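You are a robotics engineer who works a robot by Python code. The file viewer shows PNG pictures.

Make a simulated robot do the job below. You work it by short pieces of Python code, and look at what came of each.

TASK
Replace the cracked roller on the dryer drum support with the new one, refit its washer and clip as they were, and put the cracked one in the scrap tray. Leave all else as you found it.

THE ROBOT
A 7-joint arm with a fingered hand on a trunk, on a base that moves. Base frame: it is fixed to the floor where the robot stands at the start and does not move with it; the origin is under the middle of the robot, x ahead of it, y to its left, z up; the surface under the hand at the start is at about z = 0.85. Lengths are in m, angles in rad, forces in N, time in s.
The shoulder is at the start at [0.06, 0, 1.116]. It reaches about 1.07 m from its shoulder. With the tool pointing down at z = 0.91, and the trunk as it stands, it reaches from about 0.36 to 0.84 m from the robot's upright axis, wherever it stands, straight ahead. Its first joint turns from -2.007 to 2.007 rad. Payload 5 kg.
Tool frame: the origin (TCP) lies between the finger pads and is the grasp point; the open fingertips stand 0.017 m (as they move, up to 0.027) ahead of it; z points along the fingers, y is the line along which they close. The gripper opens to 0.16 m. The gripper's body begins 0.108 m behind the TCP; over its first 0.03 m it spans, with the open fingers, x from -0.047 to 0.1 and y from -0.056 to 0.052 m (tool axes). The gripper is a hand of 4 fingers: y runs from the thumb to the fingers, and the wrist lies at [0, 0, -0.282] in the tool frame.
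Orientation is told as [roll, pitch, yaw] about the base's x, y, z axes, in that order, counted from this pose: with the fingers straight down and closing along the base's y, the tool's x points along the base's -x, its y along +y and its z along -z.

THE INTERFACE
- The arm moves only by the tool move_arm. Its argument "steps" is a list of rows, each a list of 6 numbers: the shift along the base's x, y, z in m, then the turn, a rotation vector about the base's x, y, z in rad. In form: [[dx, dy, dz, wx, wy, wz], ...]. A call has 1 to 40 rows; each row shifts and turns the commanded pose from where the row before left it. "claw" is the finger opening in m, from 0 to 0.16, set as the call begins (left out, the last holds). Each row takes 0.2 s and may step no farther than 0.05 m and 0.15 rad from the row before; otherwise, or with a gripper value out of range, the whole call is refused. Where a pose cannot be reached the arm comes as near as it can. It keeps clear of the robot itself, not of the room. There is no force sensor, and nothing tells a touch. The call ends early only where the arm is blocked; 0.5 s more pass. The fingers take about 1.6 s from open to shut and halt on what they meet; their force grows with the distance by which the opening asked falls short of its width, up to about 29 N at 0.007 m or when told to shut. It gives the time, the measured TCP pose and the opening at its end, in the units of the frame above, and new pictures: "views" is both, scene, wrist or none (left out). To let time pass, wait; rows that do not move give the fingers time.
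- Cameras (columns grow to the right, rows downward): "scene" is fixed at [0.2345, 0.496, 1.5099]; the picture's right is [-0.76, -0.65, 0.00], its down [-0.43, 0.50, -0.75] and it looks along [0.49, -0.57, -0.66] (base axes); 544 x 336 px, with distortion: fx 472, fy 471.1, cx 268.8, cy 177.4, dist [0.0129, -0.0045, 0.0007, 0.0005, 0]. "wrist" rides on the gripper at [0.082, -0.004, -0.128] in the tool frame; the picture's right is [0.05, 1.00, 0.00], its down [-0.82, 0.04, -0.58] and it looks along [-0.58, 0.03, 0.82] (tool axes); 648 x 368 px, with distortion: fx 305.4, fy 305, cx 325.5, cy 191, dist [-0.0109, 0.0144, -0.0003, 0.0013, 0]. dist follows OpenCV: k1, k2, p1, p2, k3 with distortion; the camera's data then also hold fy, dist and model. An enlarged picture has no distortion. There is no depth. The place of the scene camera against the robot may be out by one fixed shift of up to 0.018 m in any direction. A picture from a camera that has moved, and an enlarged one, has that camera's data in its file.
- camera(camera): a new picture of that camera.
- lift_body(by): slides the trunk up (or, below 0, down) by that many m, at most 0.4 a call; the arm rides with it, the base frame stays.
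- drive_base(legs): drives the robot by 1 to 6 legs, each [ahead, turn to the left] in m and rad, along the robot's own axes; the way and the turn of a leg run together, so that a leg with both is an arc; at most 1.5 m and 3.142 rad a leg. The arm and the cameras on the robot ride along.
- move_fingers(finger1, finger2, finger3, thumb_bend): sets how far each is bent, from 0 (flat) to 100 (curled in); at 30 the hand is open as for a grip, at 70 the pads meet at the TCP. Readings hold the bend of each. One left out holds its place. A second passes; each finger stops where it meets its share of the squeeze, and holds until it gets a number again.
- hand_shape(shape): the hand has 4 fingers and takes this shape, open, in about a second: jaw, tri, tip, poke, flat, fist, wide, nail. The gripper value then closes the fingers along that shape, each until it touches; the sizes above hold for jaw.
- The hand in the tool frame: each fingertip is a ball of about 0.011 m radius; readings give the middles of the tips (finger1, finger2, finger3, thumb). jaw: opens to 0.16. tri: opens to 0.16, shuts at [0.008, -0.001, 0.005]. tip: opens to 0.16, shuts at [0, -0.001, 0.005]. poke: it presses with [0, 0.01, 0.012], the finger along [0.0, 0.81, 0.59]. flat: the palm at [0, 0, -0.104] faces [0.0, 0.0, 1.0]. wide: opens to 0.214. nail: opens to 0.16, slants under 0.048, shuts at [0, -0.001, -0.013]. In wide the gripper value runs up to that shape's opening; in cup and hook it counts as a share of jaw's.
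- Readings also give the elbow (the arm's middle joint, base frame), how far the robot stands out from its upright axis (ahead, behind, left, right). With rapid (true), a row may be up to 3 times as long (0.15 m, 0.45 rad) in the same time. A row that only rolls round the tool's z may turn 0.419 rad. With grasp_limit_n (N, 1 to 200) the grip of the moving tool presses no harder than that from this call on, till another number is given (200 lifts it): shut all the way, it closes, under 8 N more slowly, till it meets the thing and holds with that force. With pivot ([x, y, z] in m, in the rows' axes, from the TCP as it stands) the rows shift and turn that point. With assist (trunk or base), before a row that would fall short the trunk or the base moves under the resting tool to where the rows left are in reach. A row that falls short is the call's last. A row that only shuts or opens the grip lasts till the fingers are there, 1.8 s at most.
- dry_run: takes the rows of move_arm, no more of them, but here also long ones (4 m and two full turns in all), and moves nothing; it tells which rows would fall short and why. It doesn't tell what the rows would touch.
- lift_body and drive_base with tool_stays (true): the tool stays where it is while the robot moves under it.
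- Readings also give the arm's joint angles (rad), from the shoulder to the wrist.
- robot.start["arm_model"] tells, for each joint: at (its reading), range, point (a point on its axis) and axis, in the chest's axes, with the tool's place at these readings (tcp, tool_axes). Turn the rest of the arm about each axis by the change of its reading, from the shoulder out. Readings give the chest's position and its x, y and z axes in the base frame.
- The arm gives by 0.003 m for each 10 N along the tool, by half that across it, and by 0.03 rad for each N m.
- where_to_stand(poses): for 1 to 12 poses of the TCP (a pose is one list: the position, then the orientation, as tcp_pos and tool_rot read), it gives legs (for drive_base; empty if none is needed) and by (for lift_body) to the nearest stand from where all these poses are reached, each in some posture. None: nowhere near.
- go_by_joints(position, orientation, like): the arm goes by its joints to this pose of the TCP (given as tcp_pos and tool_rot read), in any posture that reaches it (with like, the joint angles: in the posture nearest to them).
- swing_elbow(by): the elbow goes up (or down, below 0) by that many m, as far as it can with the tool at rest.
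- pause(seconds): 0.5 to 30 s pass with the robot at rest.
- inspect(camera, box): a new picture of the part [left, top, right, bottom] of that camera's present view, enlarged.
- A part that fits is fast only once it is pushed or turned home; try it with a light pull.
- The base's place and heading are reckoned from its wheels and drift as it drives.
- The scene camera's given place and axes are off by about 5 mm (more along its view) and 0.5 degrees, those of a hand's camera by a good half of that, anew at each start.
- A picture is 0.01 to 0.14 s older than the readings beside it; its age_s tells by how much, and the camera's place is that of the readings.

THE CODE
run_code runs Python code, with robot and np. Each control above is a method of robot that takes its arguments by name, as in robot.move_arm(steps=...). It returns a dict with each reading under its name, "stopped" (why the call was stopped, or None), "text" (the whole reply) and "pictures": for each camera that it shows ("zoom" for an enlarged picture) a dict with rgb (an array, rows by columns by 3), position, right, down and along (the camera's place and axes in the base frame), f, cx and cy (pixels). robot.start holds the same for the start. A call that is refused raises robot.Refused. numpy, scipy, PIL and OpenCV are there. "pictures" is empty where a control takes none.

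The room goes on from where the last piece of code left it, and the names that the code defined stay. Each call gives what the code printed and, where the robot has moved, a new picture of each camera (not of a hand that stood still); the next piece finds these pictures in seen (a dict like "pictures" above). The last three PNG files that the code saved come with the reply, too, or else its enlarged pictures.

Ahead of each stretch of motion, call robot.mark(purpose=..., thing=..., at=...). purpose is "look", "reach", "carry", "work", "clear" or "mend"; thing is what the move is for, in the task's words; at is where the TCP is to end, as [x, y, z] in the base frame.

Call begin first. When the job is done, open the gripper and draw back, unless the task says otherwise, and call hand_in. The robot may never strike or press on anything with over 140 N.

Request:
begin()

```text
The code runs in /workdir/runs/start0.
t: 0.0
tcp_pos: [0.5568, -0.2007, 1.0388]
tool_rot: [0.0, 0.001, 0.001]
gripper_width: 0.16
shape: jaw
bend: [30.0, 30.0, 30.0, 30.0]
fingertips: [[0.0304, 0.0899, 0.0077], [-0.0001, 0.0897, 0.0071], [-0.0299, 0.0895, 0.0076], [-0.0002, -0.092, 0.0035]]
joint angles: [0.391, 0.347, 0.01, 1.703, -0.363, 1.285, -2.307]
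elbow: [0.2193, -0.0637, 1.4667]
trunk travel left (down, up): [-0.725, 0.265]
robot x, y, heading: [-0.0001, 0.0011, -0.001]
stands out: [0.624, 0.302, 0.345, 0.345]
chest position: [-0.0007, -0.0005, 1.1165]
chest axes: [[1.0, 0.0, -0.0001], [0.0, 1.0, 0.0], [0.0001, 0.0, 1.0]]
at 0 s; pictures: scene, wrist
```

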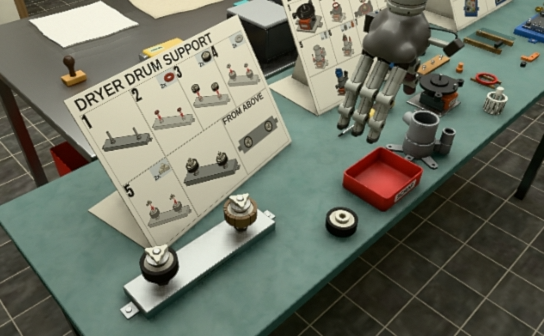

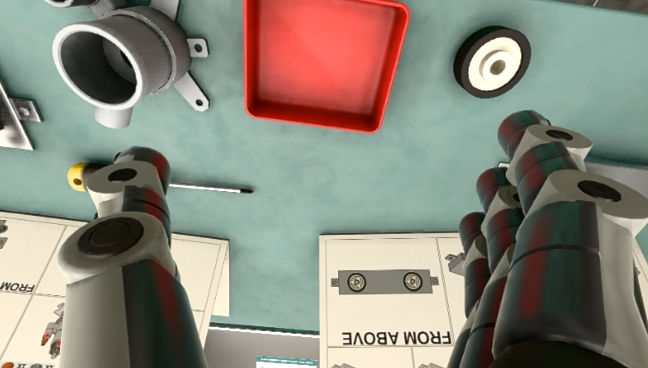

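```python
import cv2, json
from PIL import Image
def save(img,name,sc=1):
    im=Image.fromarray(np.asarray(img).astype(np.uint8))
    if sc!=1: im=im.resize((int(im.width*sc),int(im.height*sc)),Image.LANCZOS)
    im.save(name)
print(robot.start.keys())
print(robot.start['arm_model'])
for k,v in robot.start['pictures'].items():
    print(k,{a:b for a,b in v.items() if a!='rgb'})
r=robot.inspect(camera='scene',box=[60,10,300,260])
print(r['text'])
save(r['pictures']['zoom']['rgb'],'a.png')
r=robot.inspect(camera='scene',box=[200,180,290,250])
save(r['pictures']['zoom']['rgb'],'b.png')
r=robot.inspect(camera='scene',box=[115,232,205,302])
save(r['pictures']['zoom']['rgb'],'c.png')
print({a:b for a,b in r['pictures']['zoom'].items() if a!='rgb'}, r['pictures']['zoom']['rgb'].shape)
```

```text
dict_keys(['stopped', 'text', 't', 'tcp_pos', 'tool_rot', 'gripper_width', 'shape', 'bend', 'fingertips', 'joint angles', 'elbow', 'trunk travel left (down, up)', 'robot x, y, heading', 'stands out', 'chest position', 'chest axes', 'pictures', 'arm_model'])
{'at': [0.39078, 0.34732, 0.01082, 1.70344, -0.36233, 1.28456, -2.3075], 'range': [[-1.95477, 1.95477], [-0.31416, 2.70526], [-2.56563, 2.56563], [0.03491, 2.56563], [-2.86234, 2.86234], [-2.86234, 2.86234], [-3.00197, 3.00197]], 'point': [[0.0599, 0.0, -0.0999], [0.0599, 0.0, 0.0001], [0.0965, -0.015, 0.1092], [0.2162, -0.0639, 0.3504], [0.3368, -0.1121, 0.3274], [0.5571, -0.1997, 0.204], [0.5572, -0.1997, 0.134]], 'axis': [[0.0001, 0.0, -1.0], [0.3809, 0.9246, 0.0], [0.3147, -0.1296, 0.9403], [0.3714, 0.9284, 0.0037], [0.8242, -0.3279, -0.4616], [0.5818, 0.6413, -0.5002], [0.0001, -0.0002, -1.0]], 'slides': [False, False, False, False, False, False, False], 'tcp': [0.5572, -0.1998, -0.0777], 'tool_axes': [[-1.0, 0.0, -0.0001], [0.0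, 1.0, -0.0002], [0.0001, -0.0002, -1.0]]}
scene {'position': array([0.2345, 0.496 , 1.5099]), 'right': array([-0.7557, -0.6549,  0.    ]), 'down': array([-0.4344,  0.5012, -0.7484]), 'along': array([ 0.4901, -0.5656, -0.6632]), 'f': 472.0, 'cx': 268.8, 'cy': 177.4, 'fy': 471.1, 'dist': array([ 0.0129, -0.0045,  0.0007,  0.0005,  0.    ]), 'model': 'radial', 'age_s': 0.045}
wrist {'position': array([ 0.4759, -0.2026,  1.166 ]), 'right': array([-0.0523,  0.9987, -0.0011]), 'down': array([0.8155, 0.0433, 0.5772]), 'along': array([ 0.5764,  0.0293, -0.8166]), 'f': 305.4, 'cx': 325.5, 'cy': 191.0, 'fy': 305.0, 'dist': array([-0.0109,  0.0144, -0.0003,  0.0013,  0.    ]), 'model': 'radial', 'age_s': 0.03}
1.33 times; it has an f, cx and cy of its own
{'position': array([0.2345, 0.496 , 1.5099]), 'right': array([-0.7557, -0.6549,  0.    ]), 'down': array([-0.4344,  0.5012, -0.7484]), 'along': array([ 0.4901, -0.5656, -0.6632]), 'f': 2243.8, 'cx': 788.6, 'cy': -259.8, 'age_s': 0.045} (333, 544, 3)
at 0 s; pictures: a.png, b.png, c.png
```

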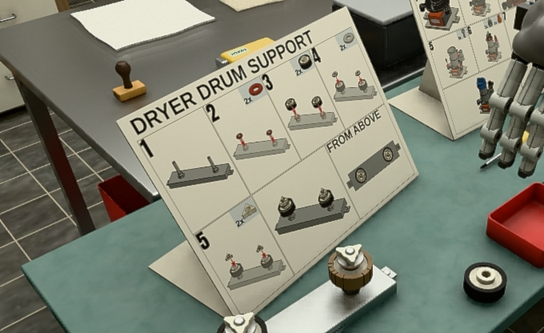

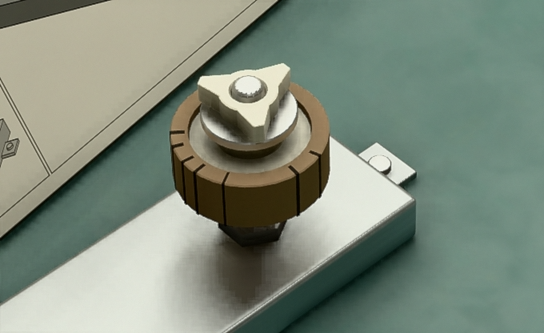

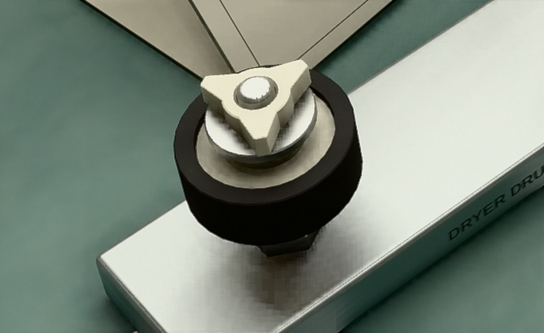

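```python
def zoom(cam,box,name,sc=2):
    r=robot.inspect(camera=cam,box=box)
    p=r['pictures']['zoom']
    save(p['rgb'],name,sc)
    return p
z1=zoom('scene',[120,50,210,140],'a.png')
z2=zoom('scene',[185,25,275,115],'b.png')
z3=zoom('scene',[115,140,240,240],'c.png')
```

```text
at 0 s; pictures: a.png, b.png, c.png
```

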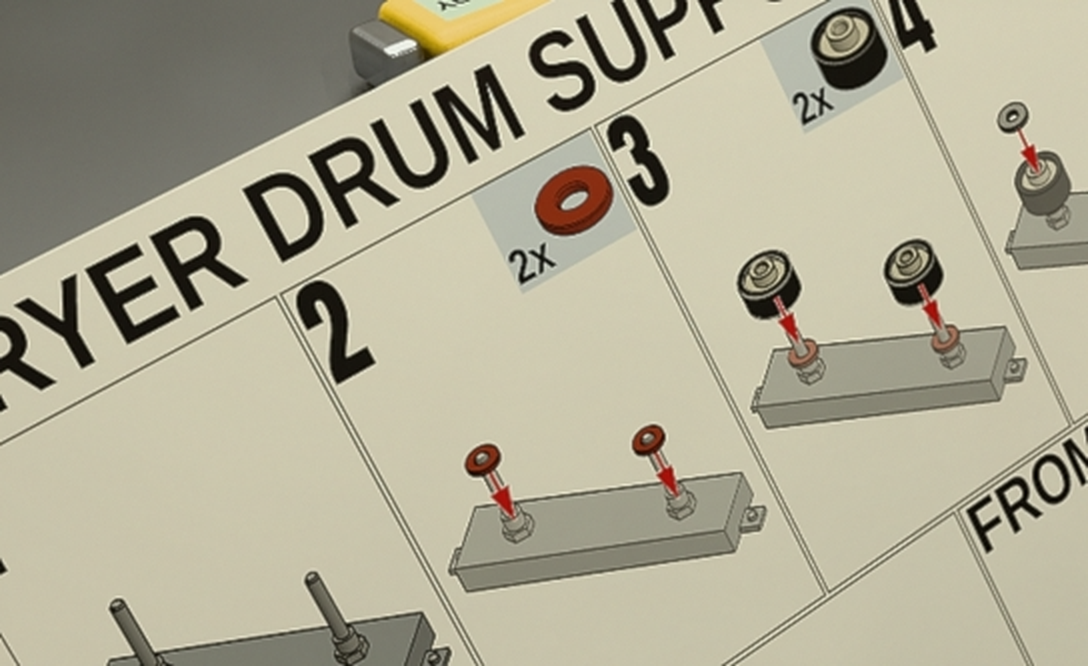

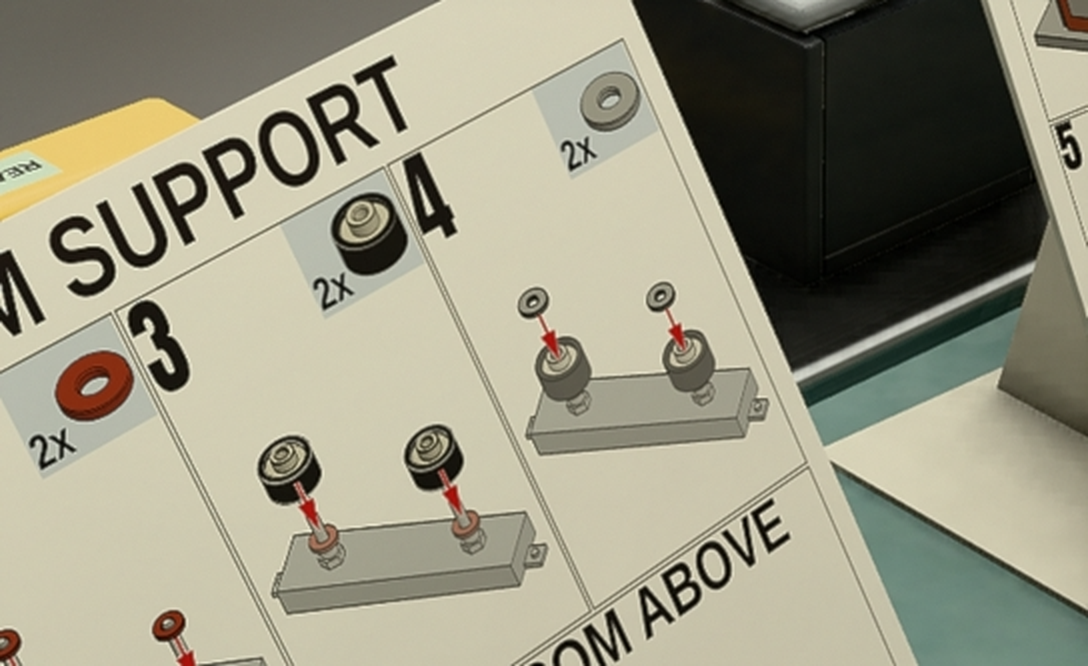

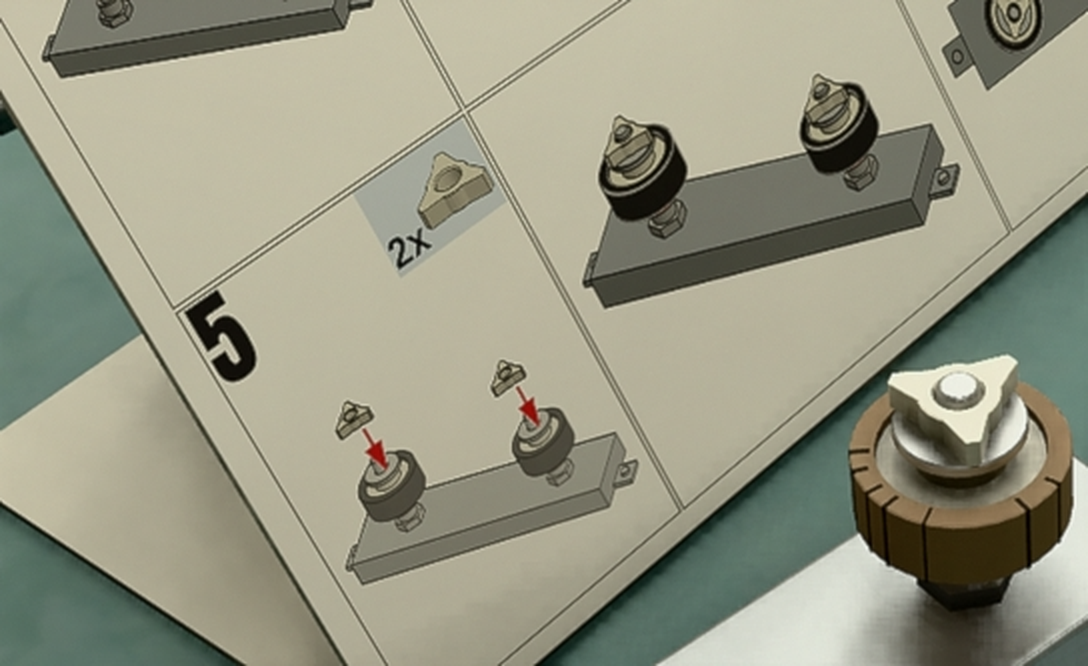

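```python
z4=zoom('scene',[300,194,390,250],'a.png')
z5=zoom('scene',[320,130,450,220],'b.png')
z6=zoom('wrist',[440,15,548,110],'c.png')
```

```text
at 0 s; pictures: a.png, b.png, c.png
```

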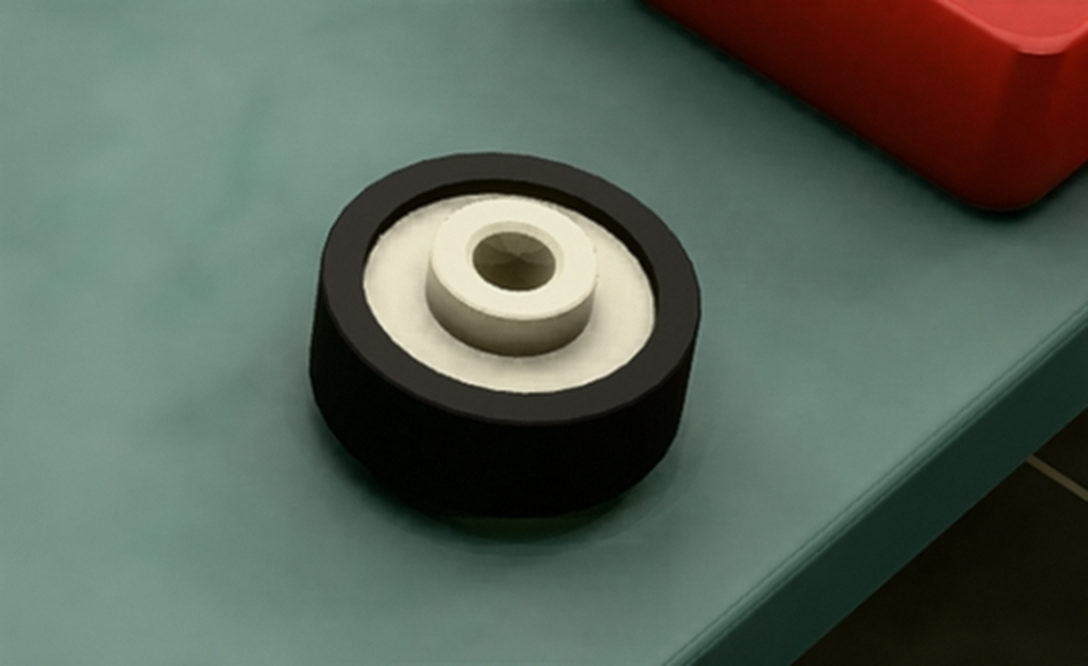

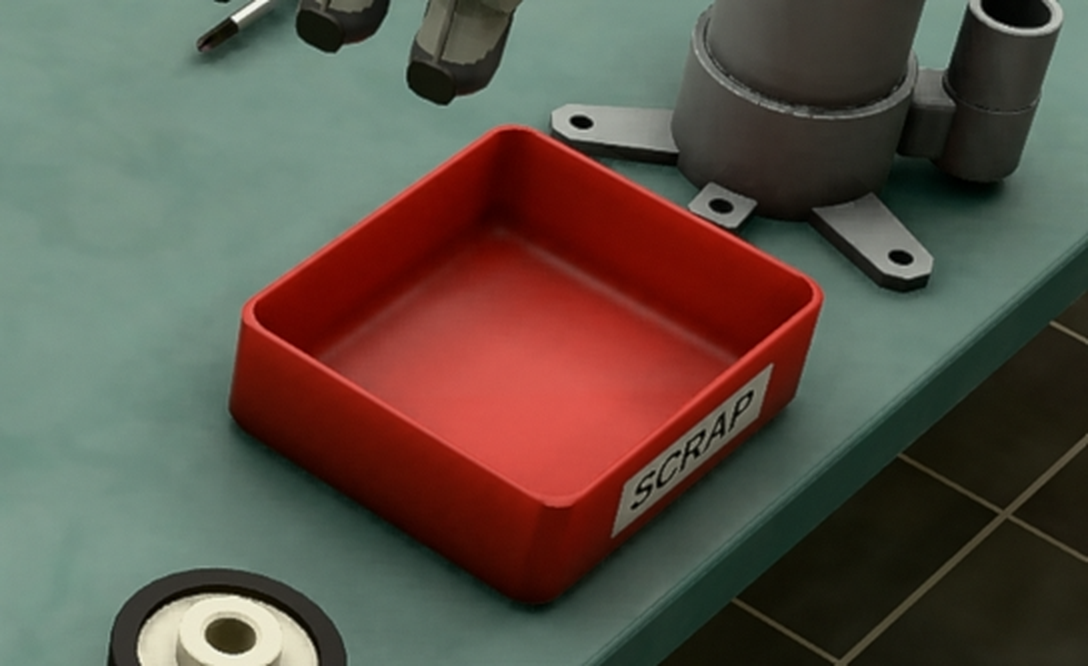

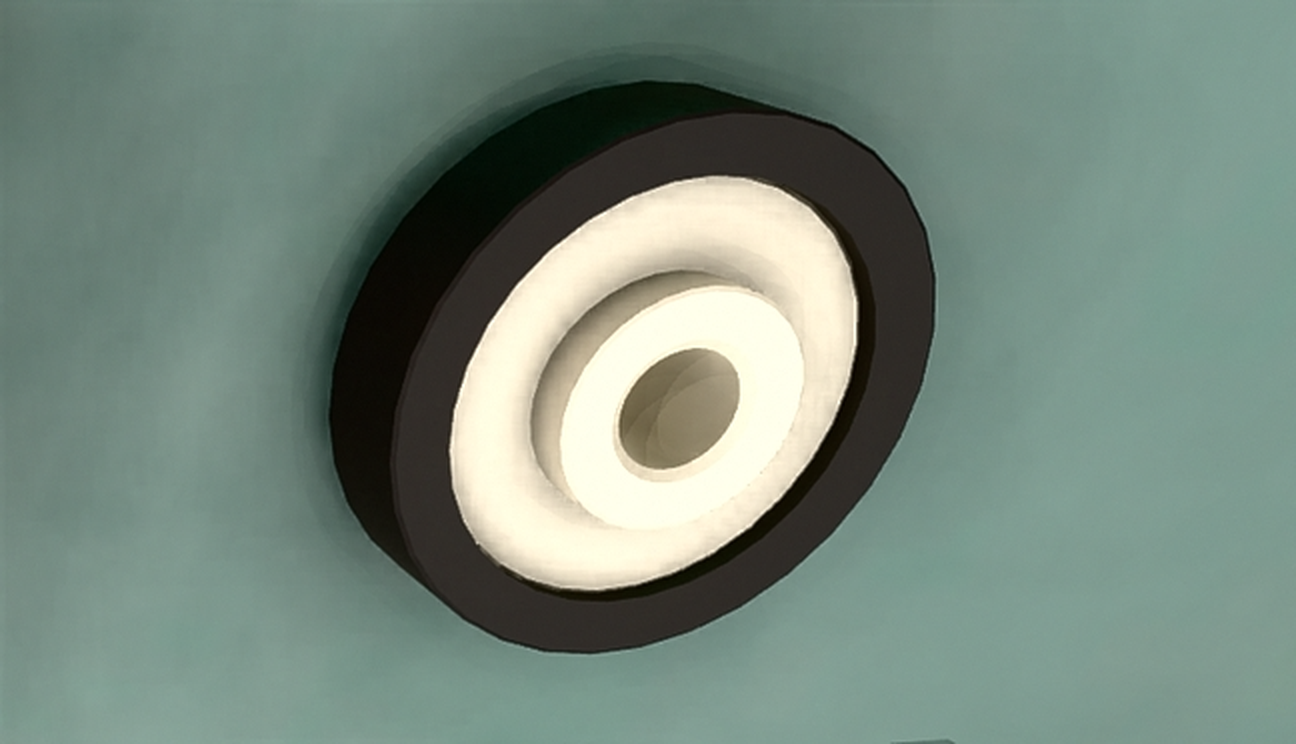

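```python
from scipy.spatial.transform import Rotation as Rot
from scipy.optimize import least_squares
np.set_printoptions(precision=4,suppress=True)
def ray(p,u,v,sc=1):
    u=(u+.5)/sc-.5; v=(v+.5)/sc-.5
    fy=p.get('fy',p['f'])
    if 'dist' in p and p['dist'] is not None:
        K=np.array([[p['f'],0,p['cx']],[0,fy,p['cy']],[0,0,1]])
        x,y=cv2.undistortPoints(np.array([[[u,v]]],float),K,np.array(p['dist'],float))[0,0]
    else:
        x=(u-p['cx'])/p['f']; y=(v-p['cy'])/fy
    d=np.array(p['along'])+x*np.array(p['right'])+y*np.array(p['down'])
    return np.array(p['position'],float),d/np.linalg.norm(d)
def onz(p,u,v,z,sc=1):
    o,d=ray(p,u,v,sc); return o+d*(z-o[2])/d[2]
def proj(p,X,sc=1):
    X=np.atleast_2d(X)-np.array(p['position'])
    x=X@np.array(p['right']); y=X@np.array(p['down']); z=X@np.array(p['along'])
    x=x/z;y=y/z
    if 'dist' in p and p['dist'] is not None:
        k1,k2,p1,p2,k3=p['dist']; r2=x*x+y*y; k=1+k1*r2+k2*r2*r2+k3*r2**3
        x,y=x*k+2*p1*x*y+p2*(r2+2*x*x), y*k+p1*(r2+2*y*y)+2*p2*x*y
    u=p['f']*x+p['cx']; v=p.get('fy',p['f'])*y+p['cy']
    return np.stack([(u+.5)*sc-.5,(v+.5)*sc-.5],1)
def tri(rays):
    A=np.zeros((3,3));b=np.zeros(3)
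    for o,d in rays:
        M=np.eye(3)-np.outer(d,d);A+=M;b+=M@o
    X=np.linalg.solve(A,b)
    return X,[float(np.linalg.norm(np.cross(X-o,d))) for o,d in rays]
print(tri([ray(z4,514,257,2),ray(z6,680,408,2)]))
S0=robot.start['pictures']['scene'];W0=robot.start['pictures']['wrist']
print('screwdriver tip',tri([ray(z5,200,47,2),ray(W0,252,190)]))
print('bolt hole',tri([ray(z5,581,122,2),ray(W0,199,102)]))
print('tab hole',tri([ray(z5,720,206,2),ray(W0,198,47)]))
print('tray corner',tri([ray(z5,246,312,2),ray(W0,380,130)]),tri([ray(z5,512,127,2),ray(W0,247,117)]))
zc=zoom('scene',[205,180,275,240],'a.png')
zg=zoom('scene',[125,235,195,295],'b.png')
print({a:b for a,b in zc.items() if a!='rgb'})
```

```text
(array([ 0.5307, -0.0483,  0.8819]), [0.00338571942572923, 0.003385719425729296])
screwdriver tip (array([ 0.6976, -0.2835,  0.8513]), [0.003124450025779181, 0.0031244500257793235])
bolt hole (array([ 0.5889, -0.3319,  0.847 ]), [0.0033139511196320207, 0.0033139511196319266])
tab hole (array([ 0.5358, -0.3238,  0.8456]), [0.002570259024437305, 0.0025702590244373676])
tray corner (array([ 0.5918, -0.1445,  0.8906]), [0.003198810918346293, 0.0031988109183463277]) (array([ 0.5865, -0.2736,  0.8822]), [0.005203980693228393, 0.005203980693228209])
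{'position': array([0.2345, 0.496 , 1.5099]), 'right': array([-0.7557, -0.6549,  0.    ]), 'down': array([-0.4344,  0.5012, -0.7484]), 'along': array([ 0.4901, -0.5656, -0.6632]), 'f': 2612.5, 'cx': 431.4, 'cy': -14.3, 'age_s': 0.045}
at 0 s; pictures: a.png, b.png
```

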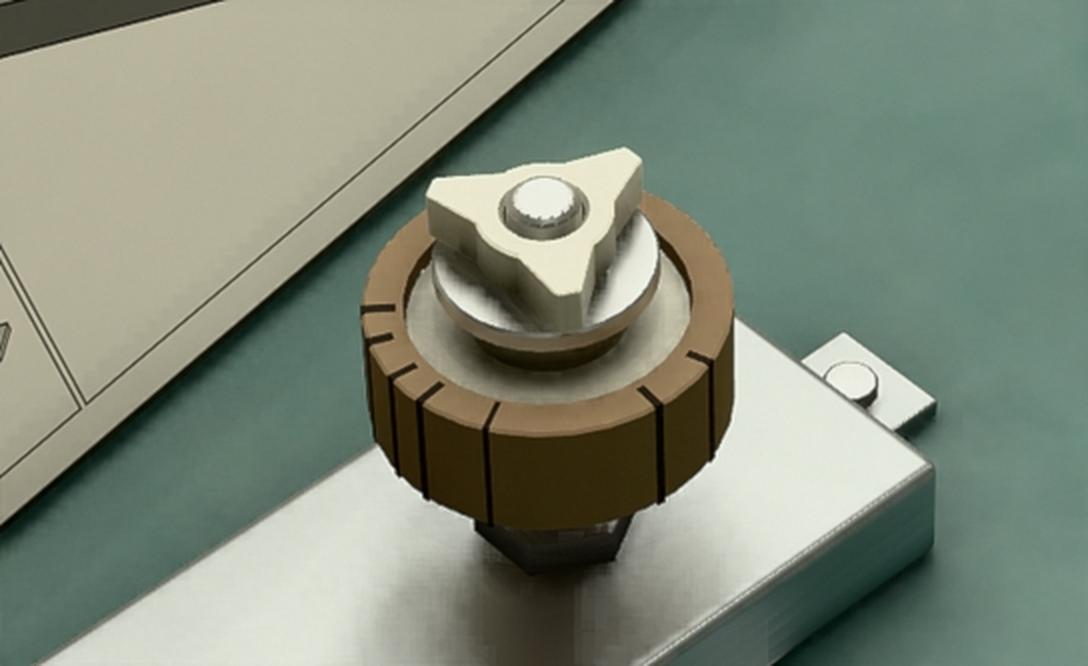

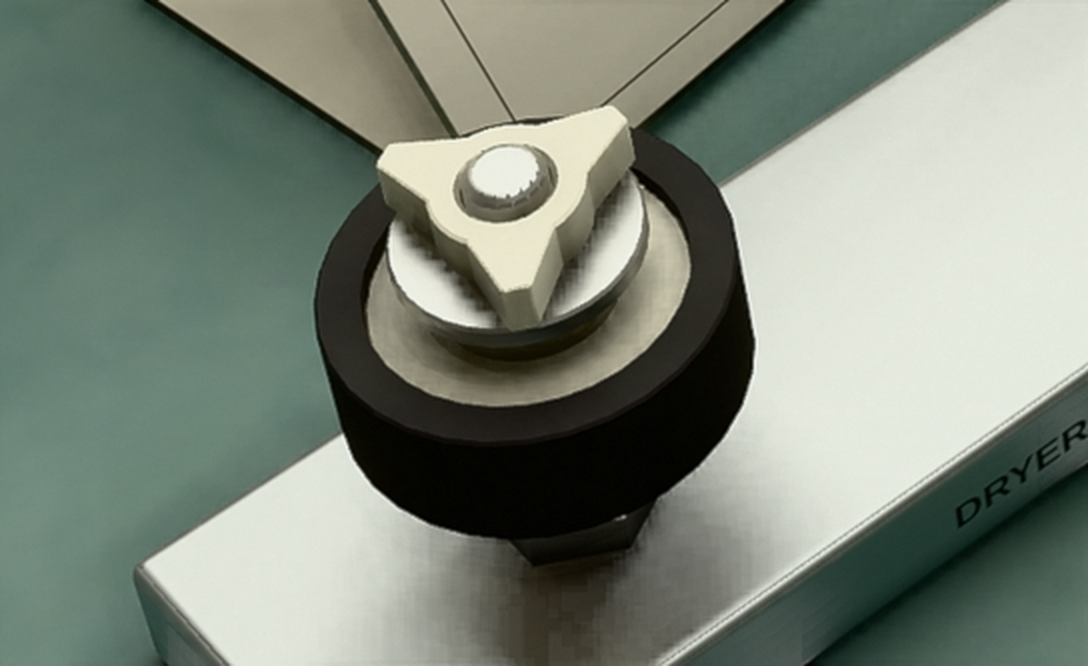

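```python
# rough geometry from scene only
for z in (0.845,0.85,0.855):
    print(z,'tab corner',onz(zc,936,412,z,2),'beam corner bottom',onz(zc,932,546,z,2))
def vert(p,uv_top,X0,sc=2):
    o,d=ray(p,*uv_top,sc); t=((X0[:2]-o[:2])@d[:2])/(d[:2]@d[:2]); return o+t*d
B=onz(zc,932,546,0.85,2); print('beam top',vert(zc,(932,466),B))
zb=vert(zc,(932,466),B)[2]
print('hex', onz(zc,532,575,zb,2),onz(zc,614,561,zb,2),onz(zc,476,530,zb,2))
def fitcirc(P):
    P=np.array(P)[:,:2];A=np.c_[2*P,np.ones(len(P))];s=np.linalg.lstsq(A,(P**2).sum(1),rcond=None)[0]
    r=np.sqrt(s[2]+s[:2]@s[:2]);return s[:2],r,np.linalg.norm(P-s[:2],axis=1)-r
hc,hr,_=fitcirc([onz(zc,532,575,zb,2),onz(zc,614,561,zb,2),onz(zc,476,530,zb,2)]);print(hc,hr)
print('shaft top',vert(zc,(543,197),np.r_[hc,0]))
for z in (0.92,0.925,0.93):
    print(z,fitcirc([onz(zc,u,v,z,2) for u,v in [(361,310),(370,345),(392,378),(421,402),(489,430),(560,436),(660,405),(712,365),(734,305),(700,228),(400,228)]])[:2])
print('new',fitcirc([onz(z4,u,v,0.871,2) for u,v in [(322,265),(350,200),(420,160),(490,153),(580,173),(670,230),(700,300),(670,372),(600,412),(520,422),(420,397),(345,335)]]))
zf=zoom('scene',[325,80,415,150],'a.png')
zw=zoom('wrist',[60,130,240,260],'b.png')
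zw2=zoom('wrist',[440,100,648,260],'c.png')
```

```text
0.845 tab corner [0.6401 0.0085 0.845 ] beam corner bottom [0.6202 0.0329 0.845 ]
0.85 tab corner [0.637  0.0121 0.85  ] beam corner bottom [0.6173 0.0364 0.85  ]
0.855 tab corner [0.634  0.0158 0.855 ] beam corner bottom [0.6144 0.0399 0.855 ]
beam top [0.6174 0.0365 0.8698]
hex [0.6511 0.0979 0.8698] [0.6431 0.0868 0.8698] [0.665  0.0967 0.8698]
[0.6571 0.0851] 0.014062019089941537
shaft top [0.6569 0.0849 0.9425]
0.92 (array([0.6566, 0.0852]), np.float64(0.029423654343766377))
0.925 (array([0.6531, 0.0887]), np.float64(0.029174259070463456))
0.93 (array([0.6495, 0.0922]), np.float64(0.02892486379716581))
new (array([ 0.5294, -0.0521]), np.float64(0.029160063513651115), array([ 0.0001,  0.0005,  0.0004, -0.0002, -0.0009,  0.0001,  0.0005,
        0.0002, -0.0001, -0.0001, -0.0002, -0.0003]))
at 0 s; pictures: a.png, b.png, c.png
```

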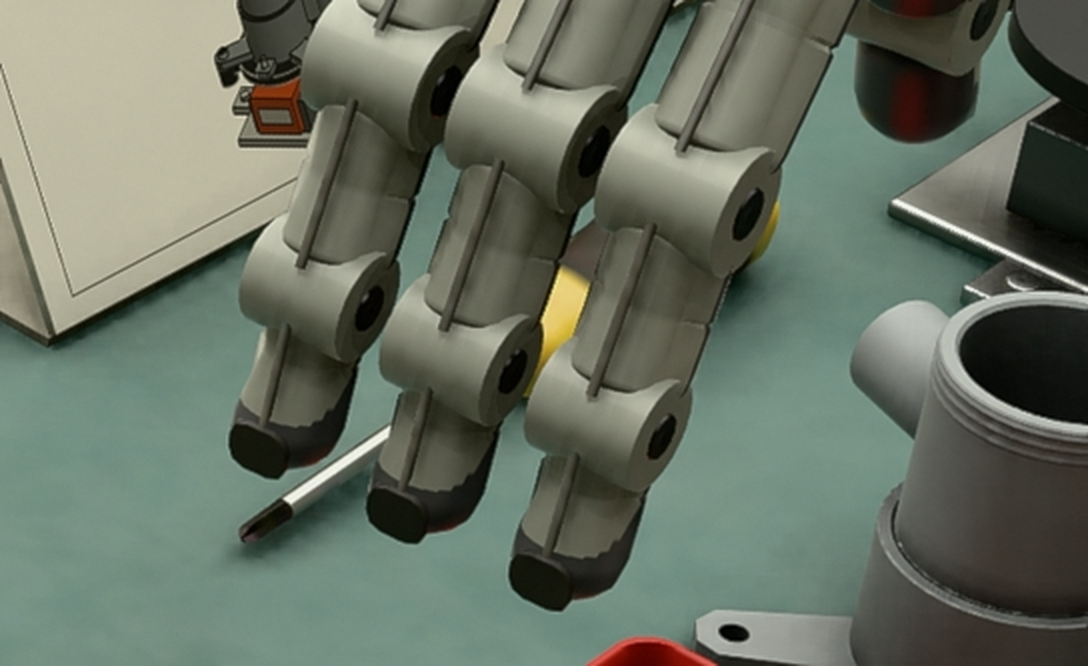

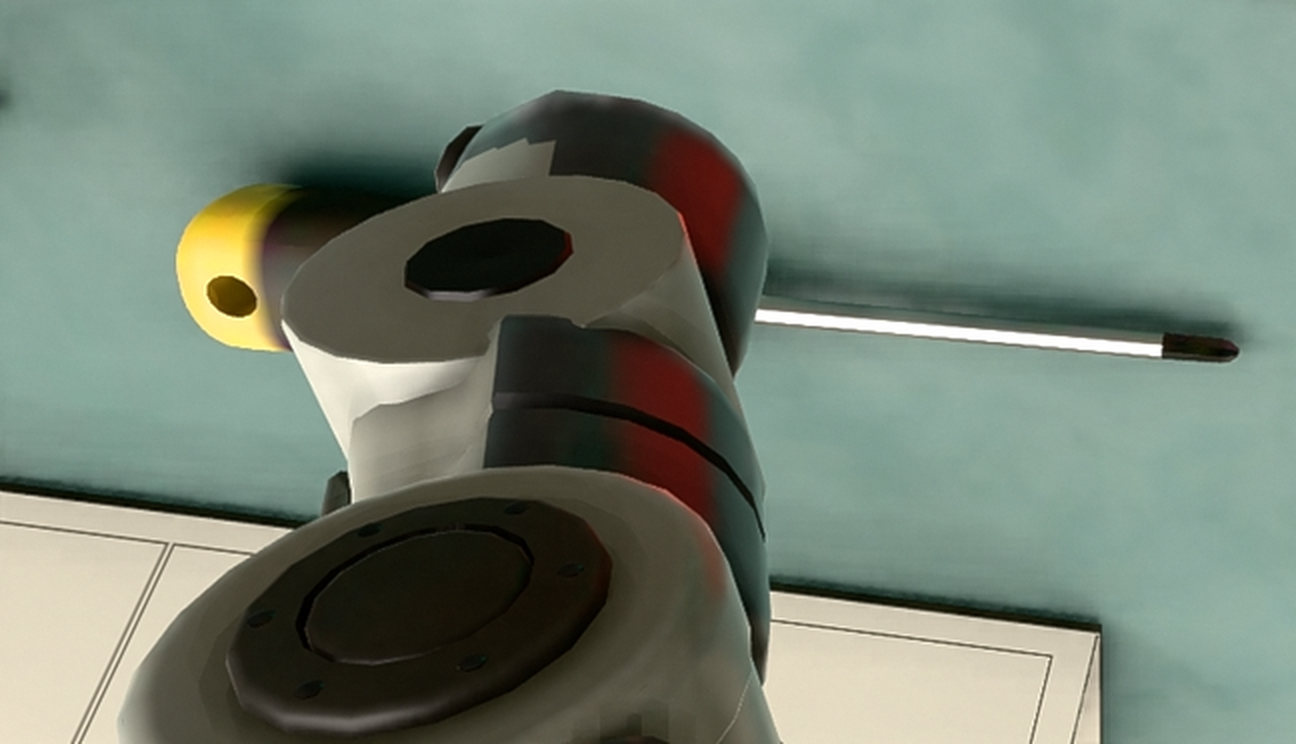

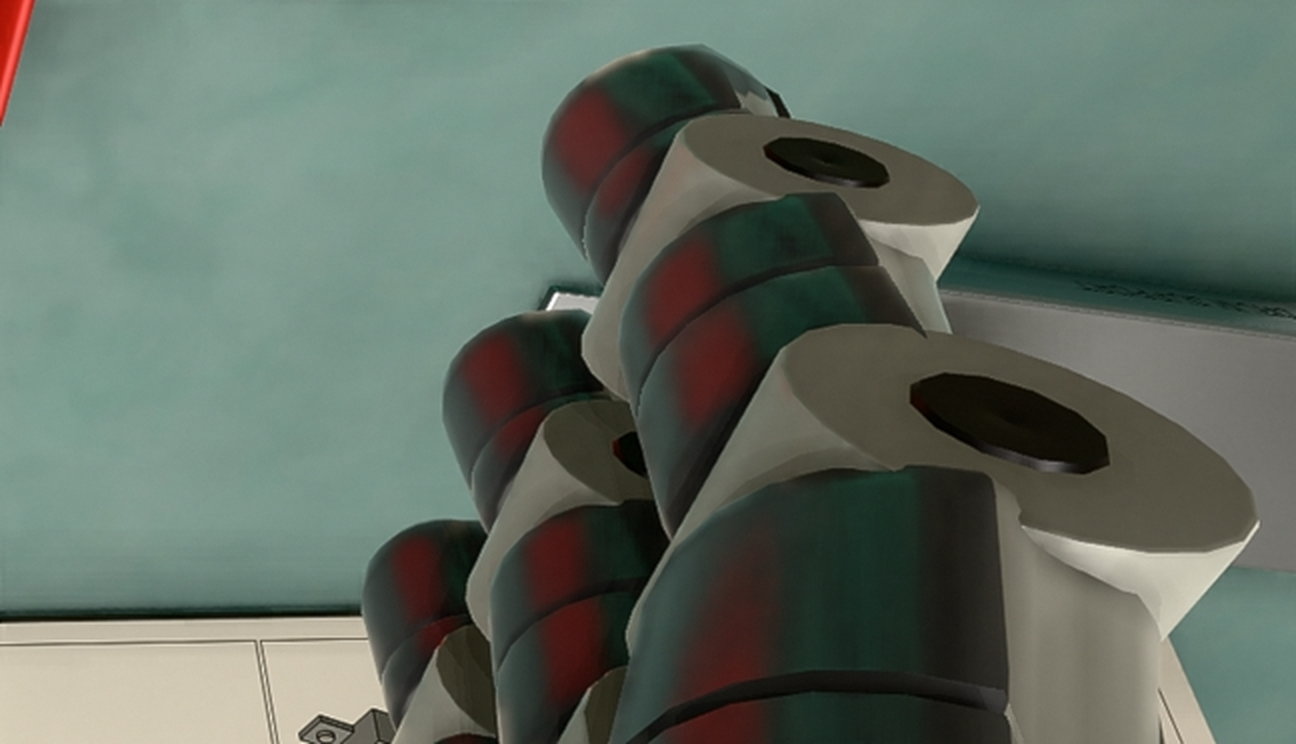

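```python
C=np.array([0.6569,0.085,0])
for z in (0.938,0.939,0.940):
    pts=[(427,195),(434,179),(625,148),(641,158),(580,293),(555,295)]
    P=np.array([onz(zc,u,v,z,2) for u,v in pts]); c,r,_=fitcirc(P); print(z,c,r,np.degrees(np.arctan2(*(P[:,:2]-c).T[::-1])))
z=0.9395
for nm,(u,v) in dict(n1=(474,222),bump=(492,246),n2=(521,257),n3=(594,250),bump2=(612,228),n4=(613,205),b3=(535,163),holeL=(499,212),holeR=(589,210)).items():
    p=onz(zc,u,v,z,2)-C; print(nm,np.linalg.norm(p[:2]),np.degrees(np.arctan2(p[1],p[0])))
T=onz(zc,567,294,z,2); print('clip bottom',vert(zc,(567,330),T))
for z in (0.929,0.930,0.931):
    print('washer',z,fitcirc([onz(zc,u,v,z,2) for u,v in [(433,262),(445,295),(480,322),(530,336),(600,326),(645,295),(661,256),(650,222)]])[:2])
print('washer bottom',vert(zc,(545,349),onz(zc,545,337,0.930,2)))
print('roller bottom',vert(zc,(491,526),onz(zc,489,430,0.92,2)))
print('shaft dia', (575-511)/5225*0.81)
# board
for nm,uv in dict(bl=(150,252),br=(291,143)).items(): print(nm,onz(S0,*uv,0.85))
print('other shaft',onz(zg,505,173,0.9425,2))
print('board from wrist', onz(W0,320,236,0.85), onz(W0,450,234,0.85))
```

```text
0.938 [0.658  0.0838] 0.019006715695609862 [  29.9327   18.6674  -89.5077 -100.0162  150.3062  138.7268]
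0.939 [0.6572 0.0846] 0.01897348136146492 [  29.9327   18.6674  -89.5077 -100.0162  150.3062  138.7268]
0.94 [0.6565 0.0853] 0.01894024702731897 [  29.9327   18.6674  -89.5077 -100.0162  150.3062  138.7268]
n1 0.010991144532210376 53.761388910965366
bump 0.010890639911713898 86.5026294267272
n2 0.010638177622772567 114.55894813836036
n3 0.011973399717804381 174.5603912972387
bump2 0.011522377011224438 -158.25397979091952
n4 0.010940770941951988 -131.90964670147943
b3 0.011048584323812826 -39.62211662309018
holeL 0.006931542107694667 42.61175445103942
holeR 0.007142148541035022 -137.13507269636233
clip bottom [0.6417 0.0961 0.9316]
washer 0.929 (array([0.6573, 0.0843]), np.float64(0.017883946177943946))
washer 0.93 (array([0.6565, 0.0851]), np.float64(0.017853159560318098))
washer 0.931 (array([0.6558, 0.0858]), np.float64(0.01782237294269075))
washer bottom [0.6445 0.0984 0.9274]
roller bottom [0.6447 0.1123 0.8982]
shaft dia 0.00992153110047847
bl [0.7508 0.2244 0.85  ]
br [ 0.7618 -0.1904  0.85  ]
other shaft [0.6731 0.2541 0.9425]
board from wrist [ 0.7774 -0.195   0.85  ] [ 0.7638 -0.0125  0.85  ]
at 0 s; pictures: none, as the robot has not moved
```

```python
R0=np.diag([-1.,1,-1])
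def Rof(rpy): return Rot.from_euler('xyz',rpy).as_matrix()@R0
st={'r':robot.start,'cmd':np.array(robot.start['tcp_pos'],float),'R':Rof(robot.start['tool_rot'])}
LOG=[]
def upd(r,pr=True):
    st['r']=r; LOG.append({k:v for k,v in r.items() if k!='pictures'})
    if pr:
        print('t',r['t'],'tcp',r['tcp_pos'],'rot',r['tool_rot'],'w',r['gripper_width'],'stop',r['stopped'],'cmd',st['cmd'])
        print('  tips',r['fingertips'],'bend',r['bend'])
    return r
def rows_path(pts,Rt=None,v=0.035,n=None,ease=True):
    P=np.vstack([st['cmd']]+[np.array(p,float) for p in pts])
    if len(P)>2:
        for _ in range(3):
            Q=[P[0]]
            for i in range(len(P)-1):
                a,b=P[i],P[i+1]
                if i>0: Q.append(.75*a+.25*b)
                if i<len(P)-2: Q.append(.25*a+.75*b)
            Q.append(P[-1]);P=np.array(Q)
    s=np.r_[0,np.cumsum(np.linalg.norm(np.diff(P,axis=0),axis=1))]
    rv=np.zeros(3) if Rt is None else Rot.from_matrix(Rt@st['R'].T).as_rotvec()
    k=1.35 if ease else 1
    if n is None: n=int(max(1,np.ceil(k*s[-1]/v),np.ceil(k*np.linalg.norm(rv)/0.12)))
    t=np.linspace(0,1,n+1)
    if ease: t=0.3*t+0.7*(3*t*t-2*t**3)
    X=np.stack([np.interp(t*s[-1],s,P[:,i]) for i in range(3)],1) if s[-1]>0 else np.tile(P[0],(n+1,1))
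    return np.c_[np.diff(X,axis=0),np.outer(np.diff(t),rv)]
def do(rows,pr=True,**kw):
    rows=np.array(rows,float)
    r=robot.move_arm(steps=rows.tolist(),**kw)
    st['cmd']=st['cmd']+rows[:,:3].sum(0)
    for w in rows[:,3:]: st['R']=Rot.from_rotvec(w).as_matrix()@st['R']
    return upd(r,pr)
def go(pts,rpy=None,v=0.035,n=None,ease=True,**kw):
    if np.ndim(pts)==1: pts=[pts]
    return do(rows_path(pts,None if rpy is None else Rof(rpy),v,n,ease),**kw)
def tipsW(r=None):
    r=r or st['r']; return np.array(r['tcp_pos'])+np.array(r['fingertips'])@Rof(r['tool_rot']).T
def zoomat(cam,X,half,name,sc=2):
    p=robot.camera(camera=cam)['pictures'][cam]
    u,v=proj(p,X)[0]; H,W=p['rgb'].shape[:2]
    hw=half; hh=half*H/W
    u=np.clip(u,hw,W-hw); v=np.clip(v,hh,H-hh)
    z=zoom(cam,[int(round(u-hw)),int(round(v-hh)),int(round(u+hw)),int(round(v+hh))],name,sc)
    z['tcp']=np.array(st['r']['tcp_pos']); z['Rt']=Rof(st['r']['tool_rot']); z['tips']=np.array(st['r']['fingertips'])
    return z
print('table edge',onz(S0,300,292,0.85),onz(S0,420,200,0.85))
robot.mark(purpose='reach',thing='clip',at=[0.657,0.081,0.952])
upd(robot.hand_shape(shape='tip'))
YAW=np.radians(-5)
r=go([0.625,0.03,1.02],[0,0,YAW],claw=0.046,views='both')
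print(r['text'])
wA=zoomat('wrist',[0.657,0.085,0.93],75,'a.png')
```

```text
table edge [0.4959 0.1156 0.85  ] [ 0.4495 -0.213   0.85  ]
t 0.9 tcp [0.5568, -0.2007, 1.0388] rot [0.0, 0.001, 0.001] w 0.16 stop None cmd [ 0.5568 -0.2007  1.0388]
  tips [[0.0304, 0.1182, -0.0092], [-0.0001, 0.0897, 0.0071], [-0.0296, 0.1177, -0.0089], [0.001, -0.0931, 0.0042]] bend [6.0, 30.0, 6.0, 25.0]
t 3.4 tcp [0.6266, 0.0314, 1.0166] rot [-0.002, -0.001, -0.084] w 0.0459 stop None cmd [0.625 0.03  1.02 ]
  tips [[0.0295, 0.1231, -0.0138], [-0.0003, 0.0296, 0.005], [-0.0305, 0.1229, -0.0146], [-0.0005, -0.0373, 0.0042]] bend [3.0, 61.0, 3.0, 57.0]
t: 3.4
tcp_pos: [0.6266, 0.0314, 1.0166]
tool_rot: [-0.002, -0.001, -0.084]
gripper_width: 0.0459
shape: tip
bend: [3.0, 61.0, 3.0, 57.0]
fingertips: [[0.0295, 0.1231, -0.0138], [-0.0003, 0.0296, 0.005], [-0.0305, 0.1229, -0.0146], [-0.0005, -0.0373, 0.0042]]
joint angles: [0.03, 0.443, 0.113, 1.621, -0.412, 1.272, -1.74]
elbow: [0.262, -0.0027, 1.4484]
joints allow a turn about the tool's z of: [6.283, -1.396]
trunk travel left (down, up): [-0.725, 0.265]
robot x, y, heading: [-0.0001, 0.0011, -0.001]
stands out: [0.681, 0.302, 0.345, 0.345]
chest position: [-0.0008, -0.0004, 1.1165]
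chest axes: [[1.0, 0.0, 0.0], [0.0, 1.0, -0.0001], [0.0, 0.0001, 1.0]]
at 3 s; pictures: scene, wrist, a.png
```

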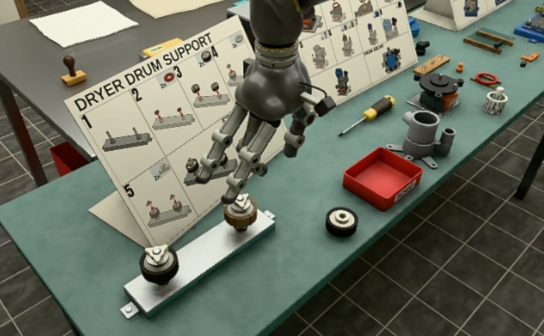

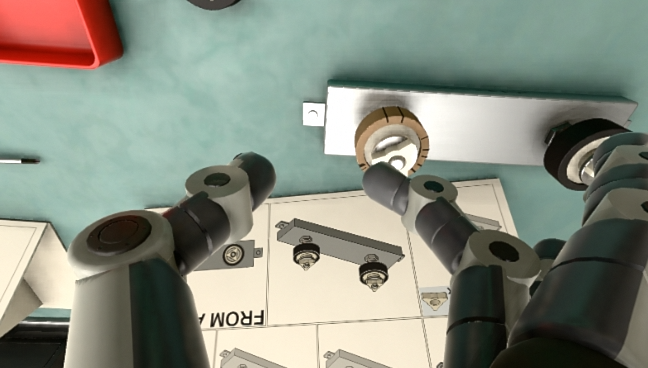

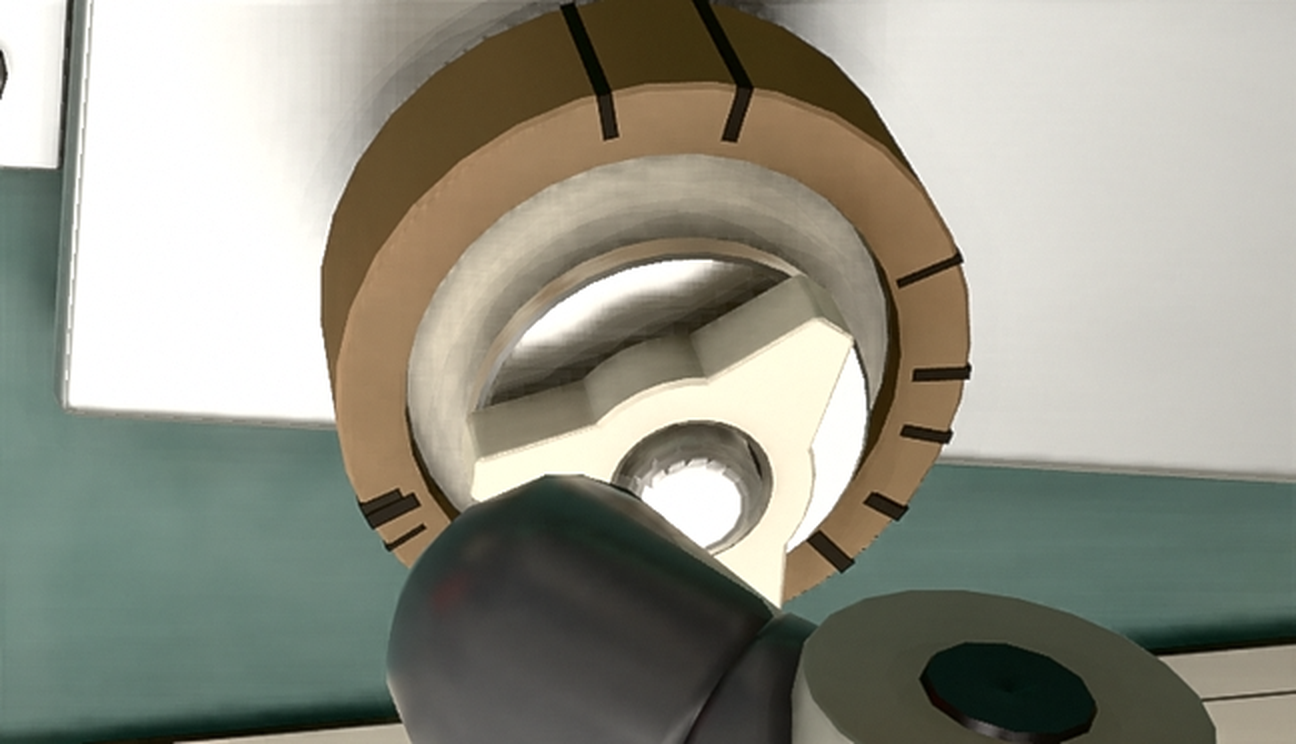

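```python
r=robot.camera(camera='wrist'); print(r.keys()); print(r['text'])
WA=r['pictures']['wrist']
Rt=Rof(st['r']['tool_rot'])
print('cam in tool',Rt.T@(WA['position']-np.array(st['r']['tcp_pos'])), wA['position'], WA['position'])
print('cam in tool at start',Rof(robot.start['tool_rot']).T@(W0['position']-np.array(robot.start['tcp_pos'])))
print('shaft top',tri([ray(zc,543,197,2),ray(wA,692,505,2)]))
print('crack1',tri([ray(zc,712,365,2),ray(wA,603,93,2)]))
print('crack2',tri([ray(zc,660,405,2),ray(wA,745,89,2)]))
print('crack3',tri([ray(zc,489,430,2),ray(wA,960,258,2)]))
print('clip corner',tri([ray(zc,580,293,2),ray(wA,818,318,2)]),tri([ray(zc,555,295,2),ray(wA,851,341,2)]))
wA2=zoom('wrist',[270,70,378,160],'a.png')
wA3=zoom('wrist',[0,30,160,190],'b.png')
wA4=zoom('wrist',[210,130,430,230],'c.png')
```

```text
dict_keys(['stopped', 'text', 'taken', 'pictures'])
taken
cam in tool [ 0.0838 -0.0022 -0.1297] [0.5428 0.0365 1.1462] [0.5428 0.0365 1.1462]
cam in tool at start [ 0.081  -0.0018 -0.1271]
shaft top (array([0.6591, 0.0857, 0.9446]), [0.0030598270767986046, 0.0030598270767986974])
crack1 (array([0.6307, 0.0791, 0.9206]), [0.003150602306241339, 0.0031506023062414378])
crack2 (array([0.6303, 0.0914, 0.9216]), [0.0031312680372766054, 0.003131268037276884])
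crack3 (array([0.6466, 0.1128, 0.9223]), [0.003377972810600409, 0.003377972810600244])
clip corner (array([0.6428, 0.0951, 0.9413]), [0.00325203440792763, 0.0032520344079277463]) (array([0.6451, 0.0982, 0.9416]), [0.003127201394960767, 0.003127201394960873])
at 3 s; pictures: a.png, b.png, c.png
```

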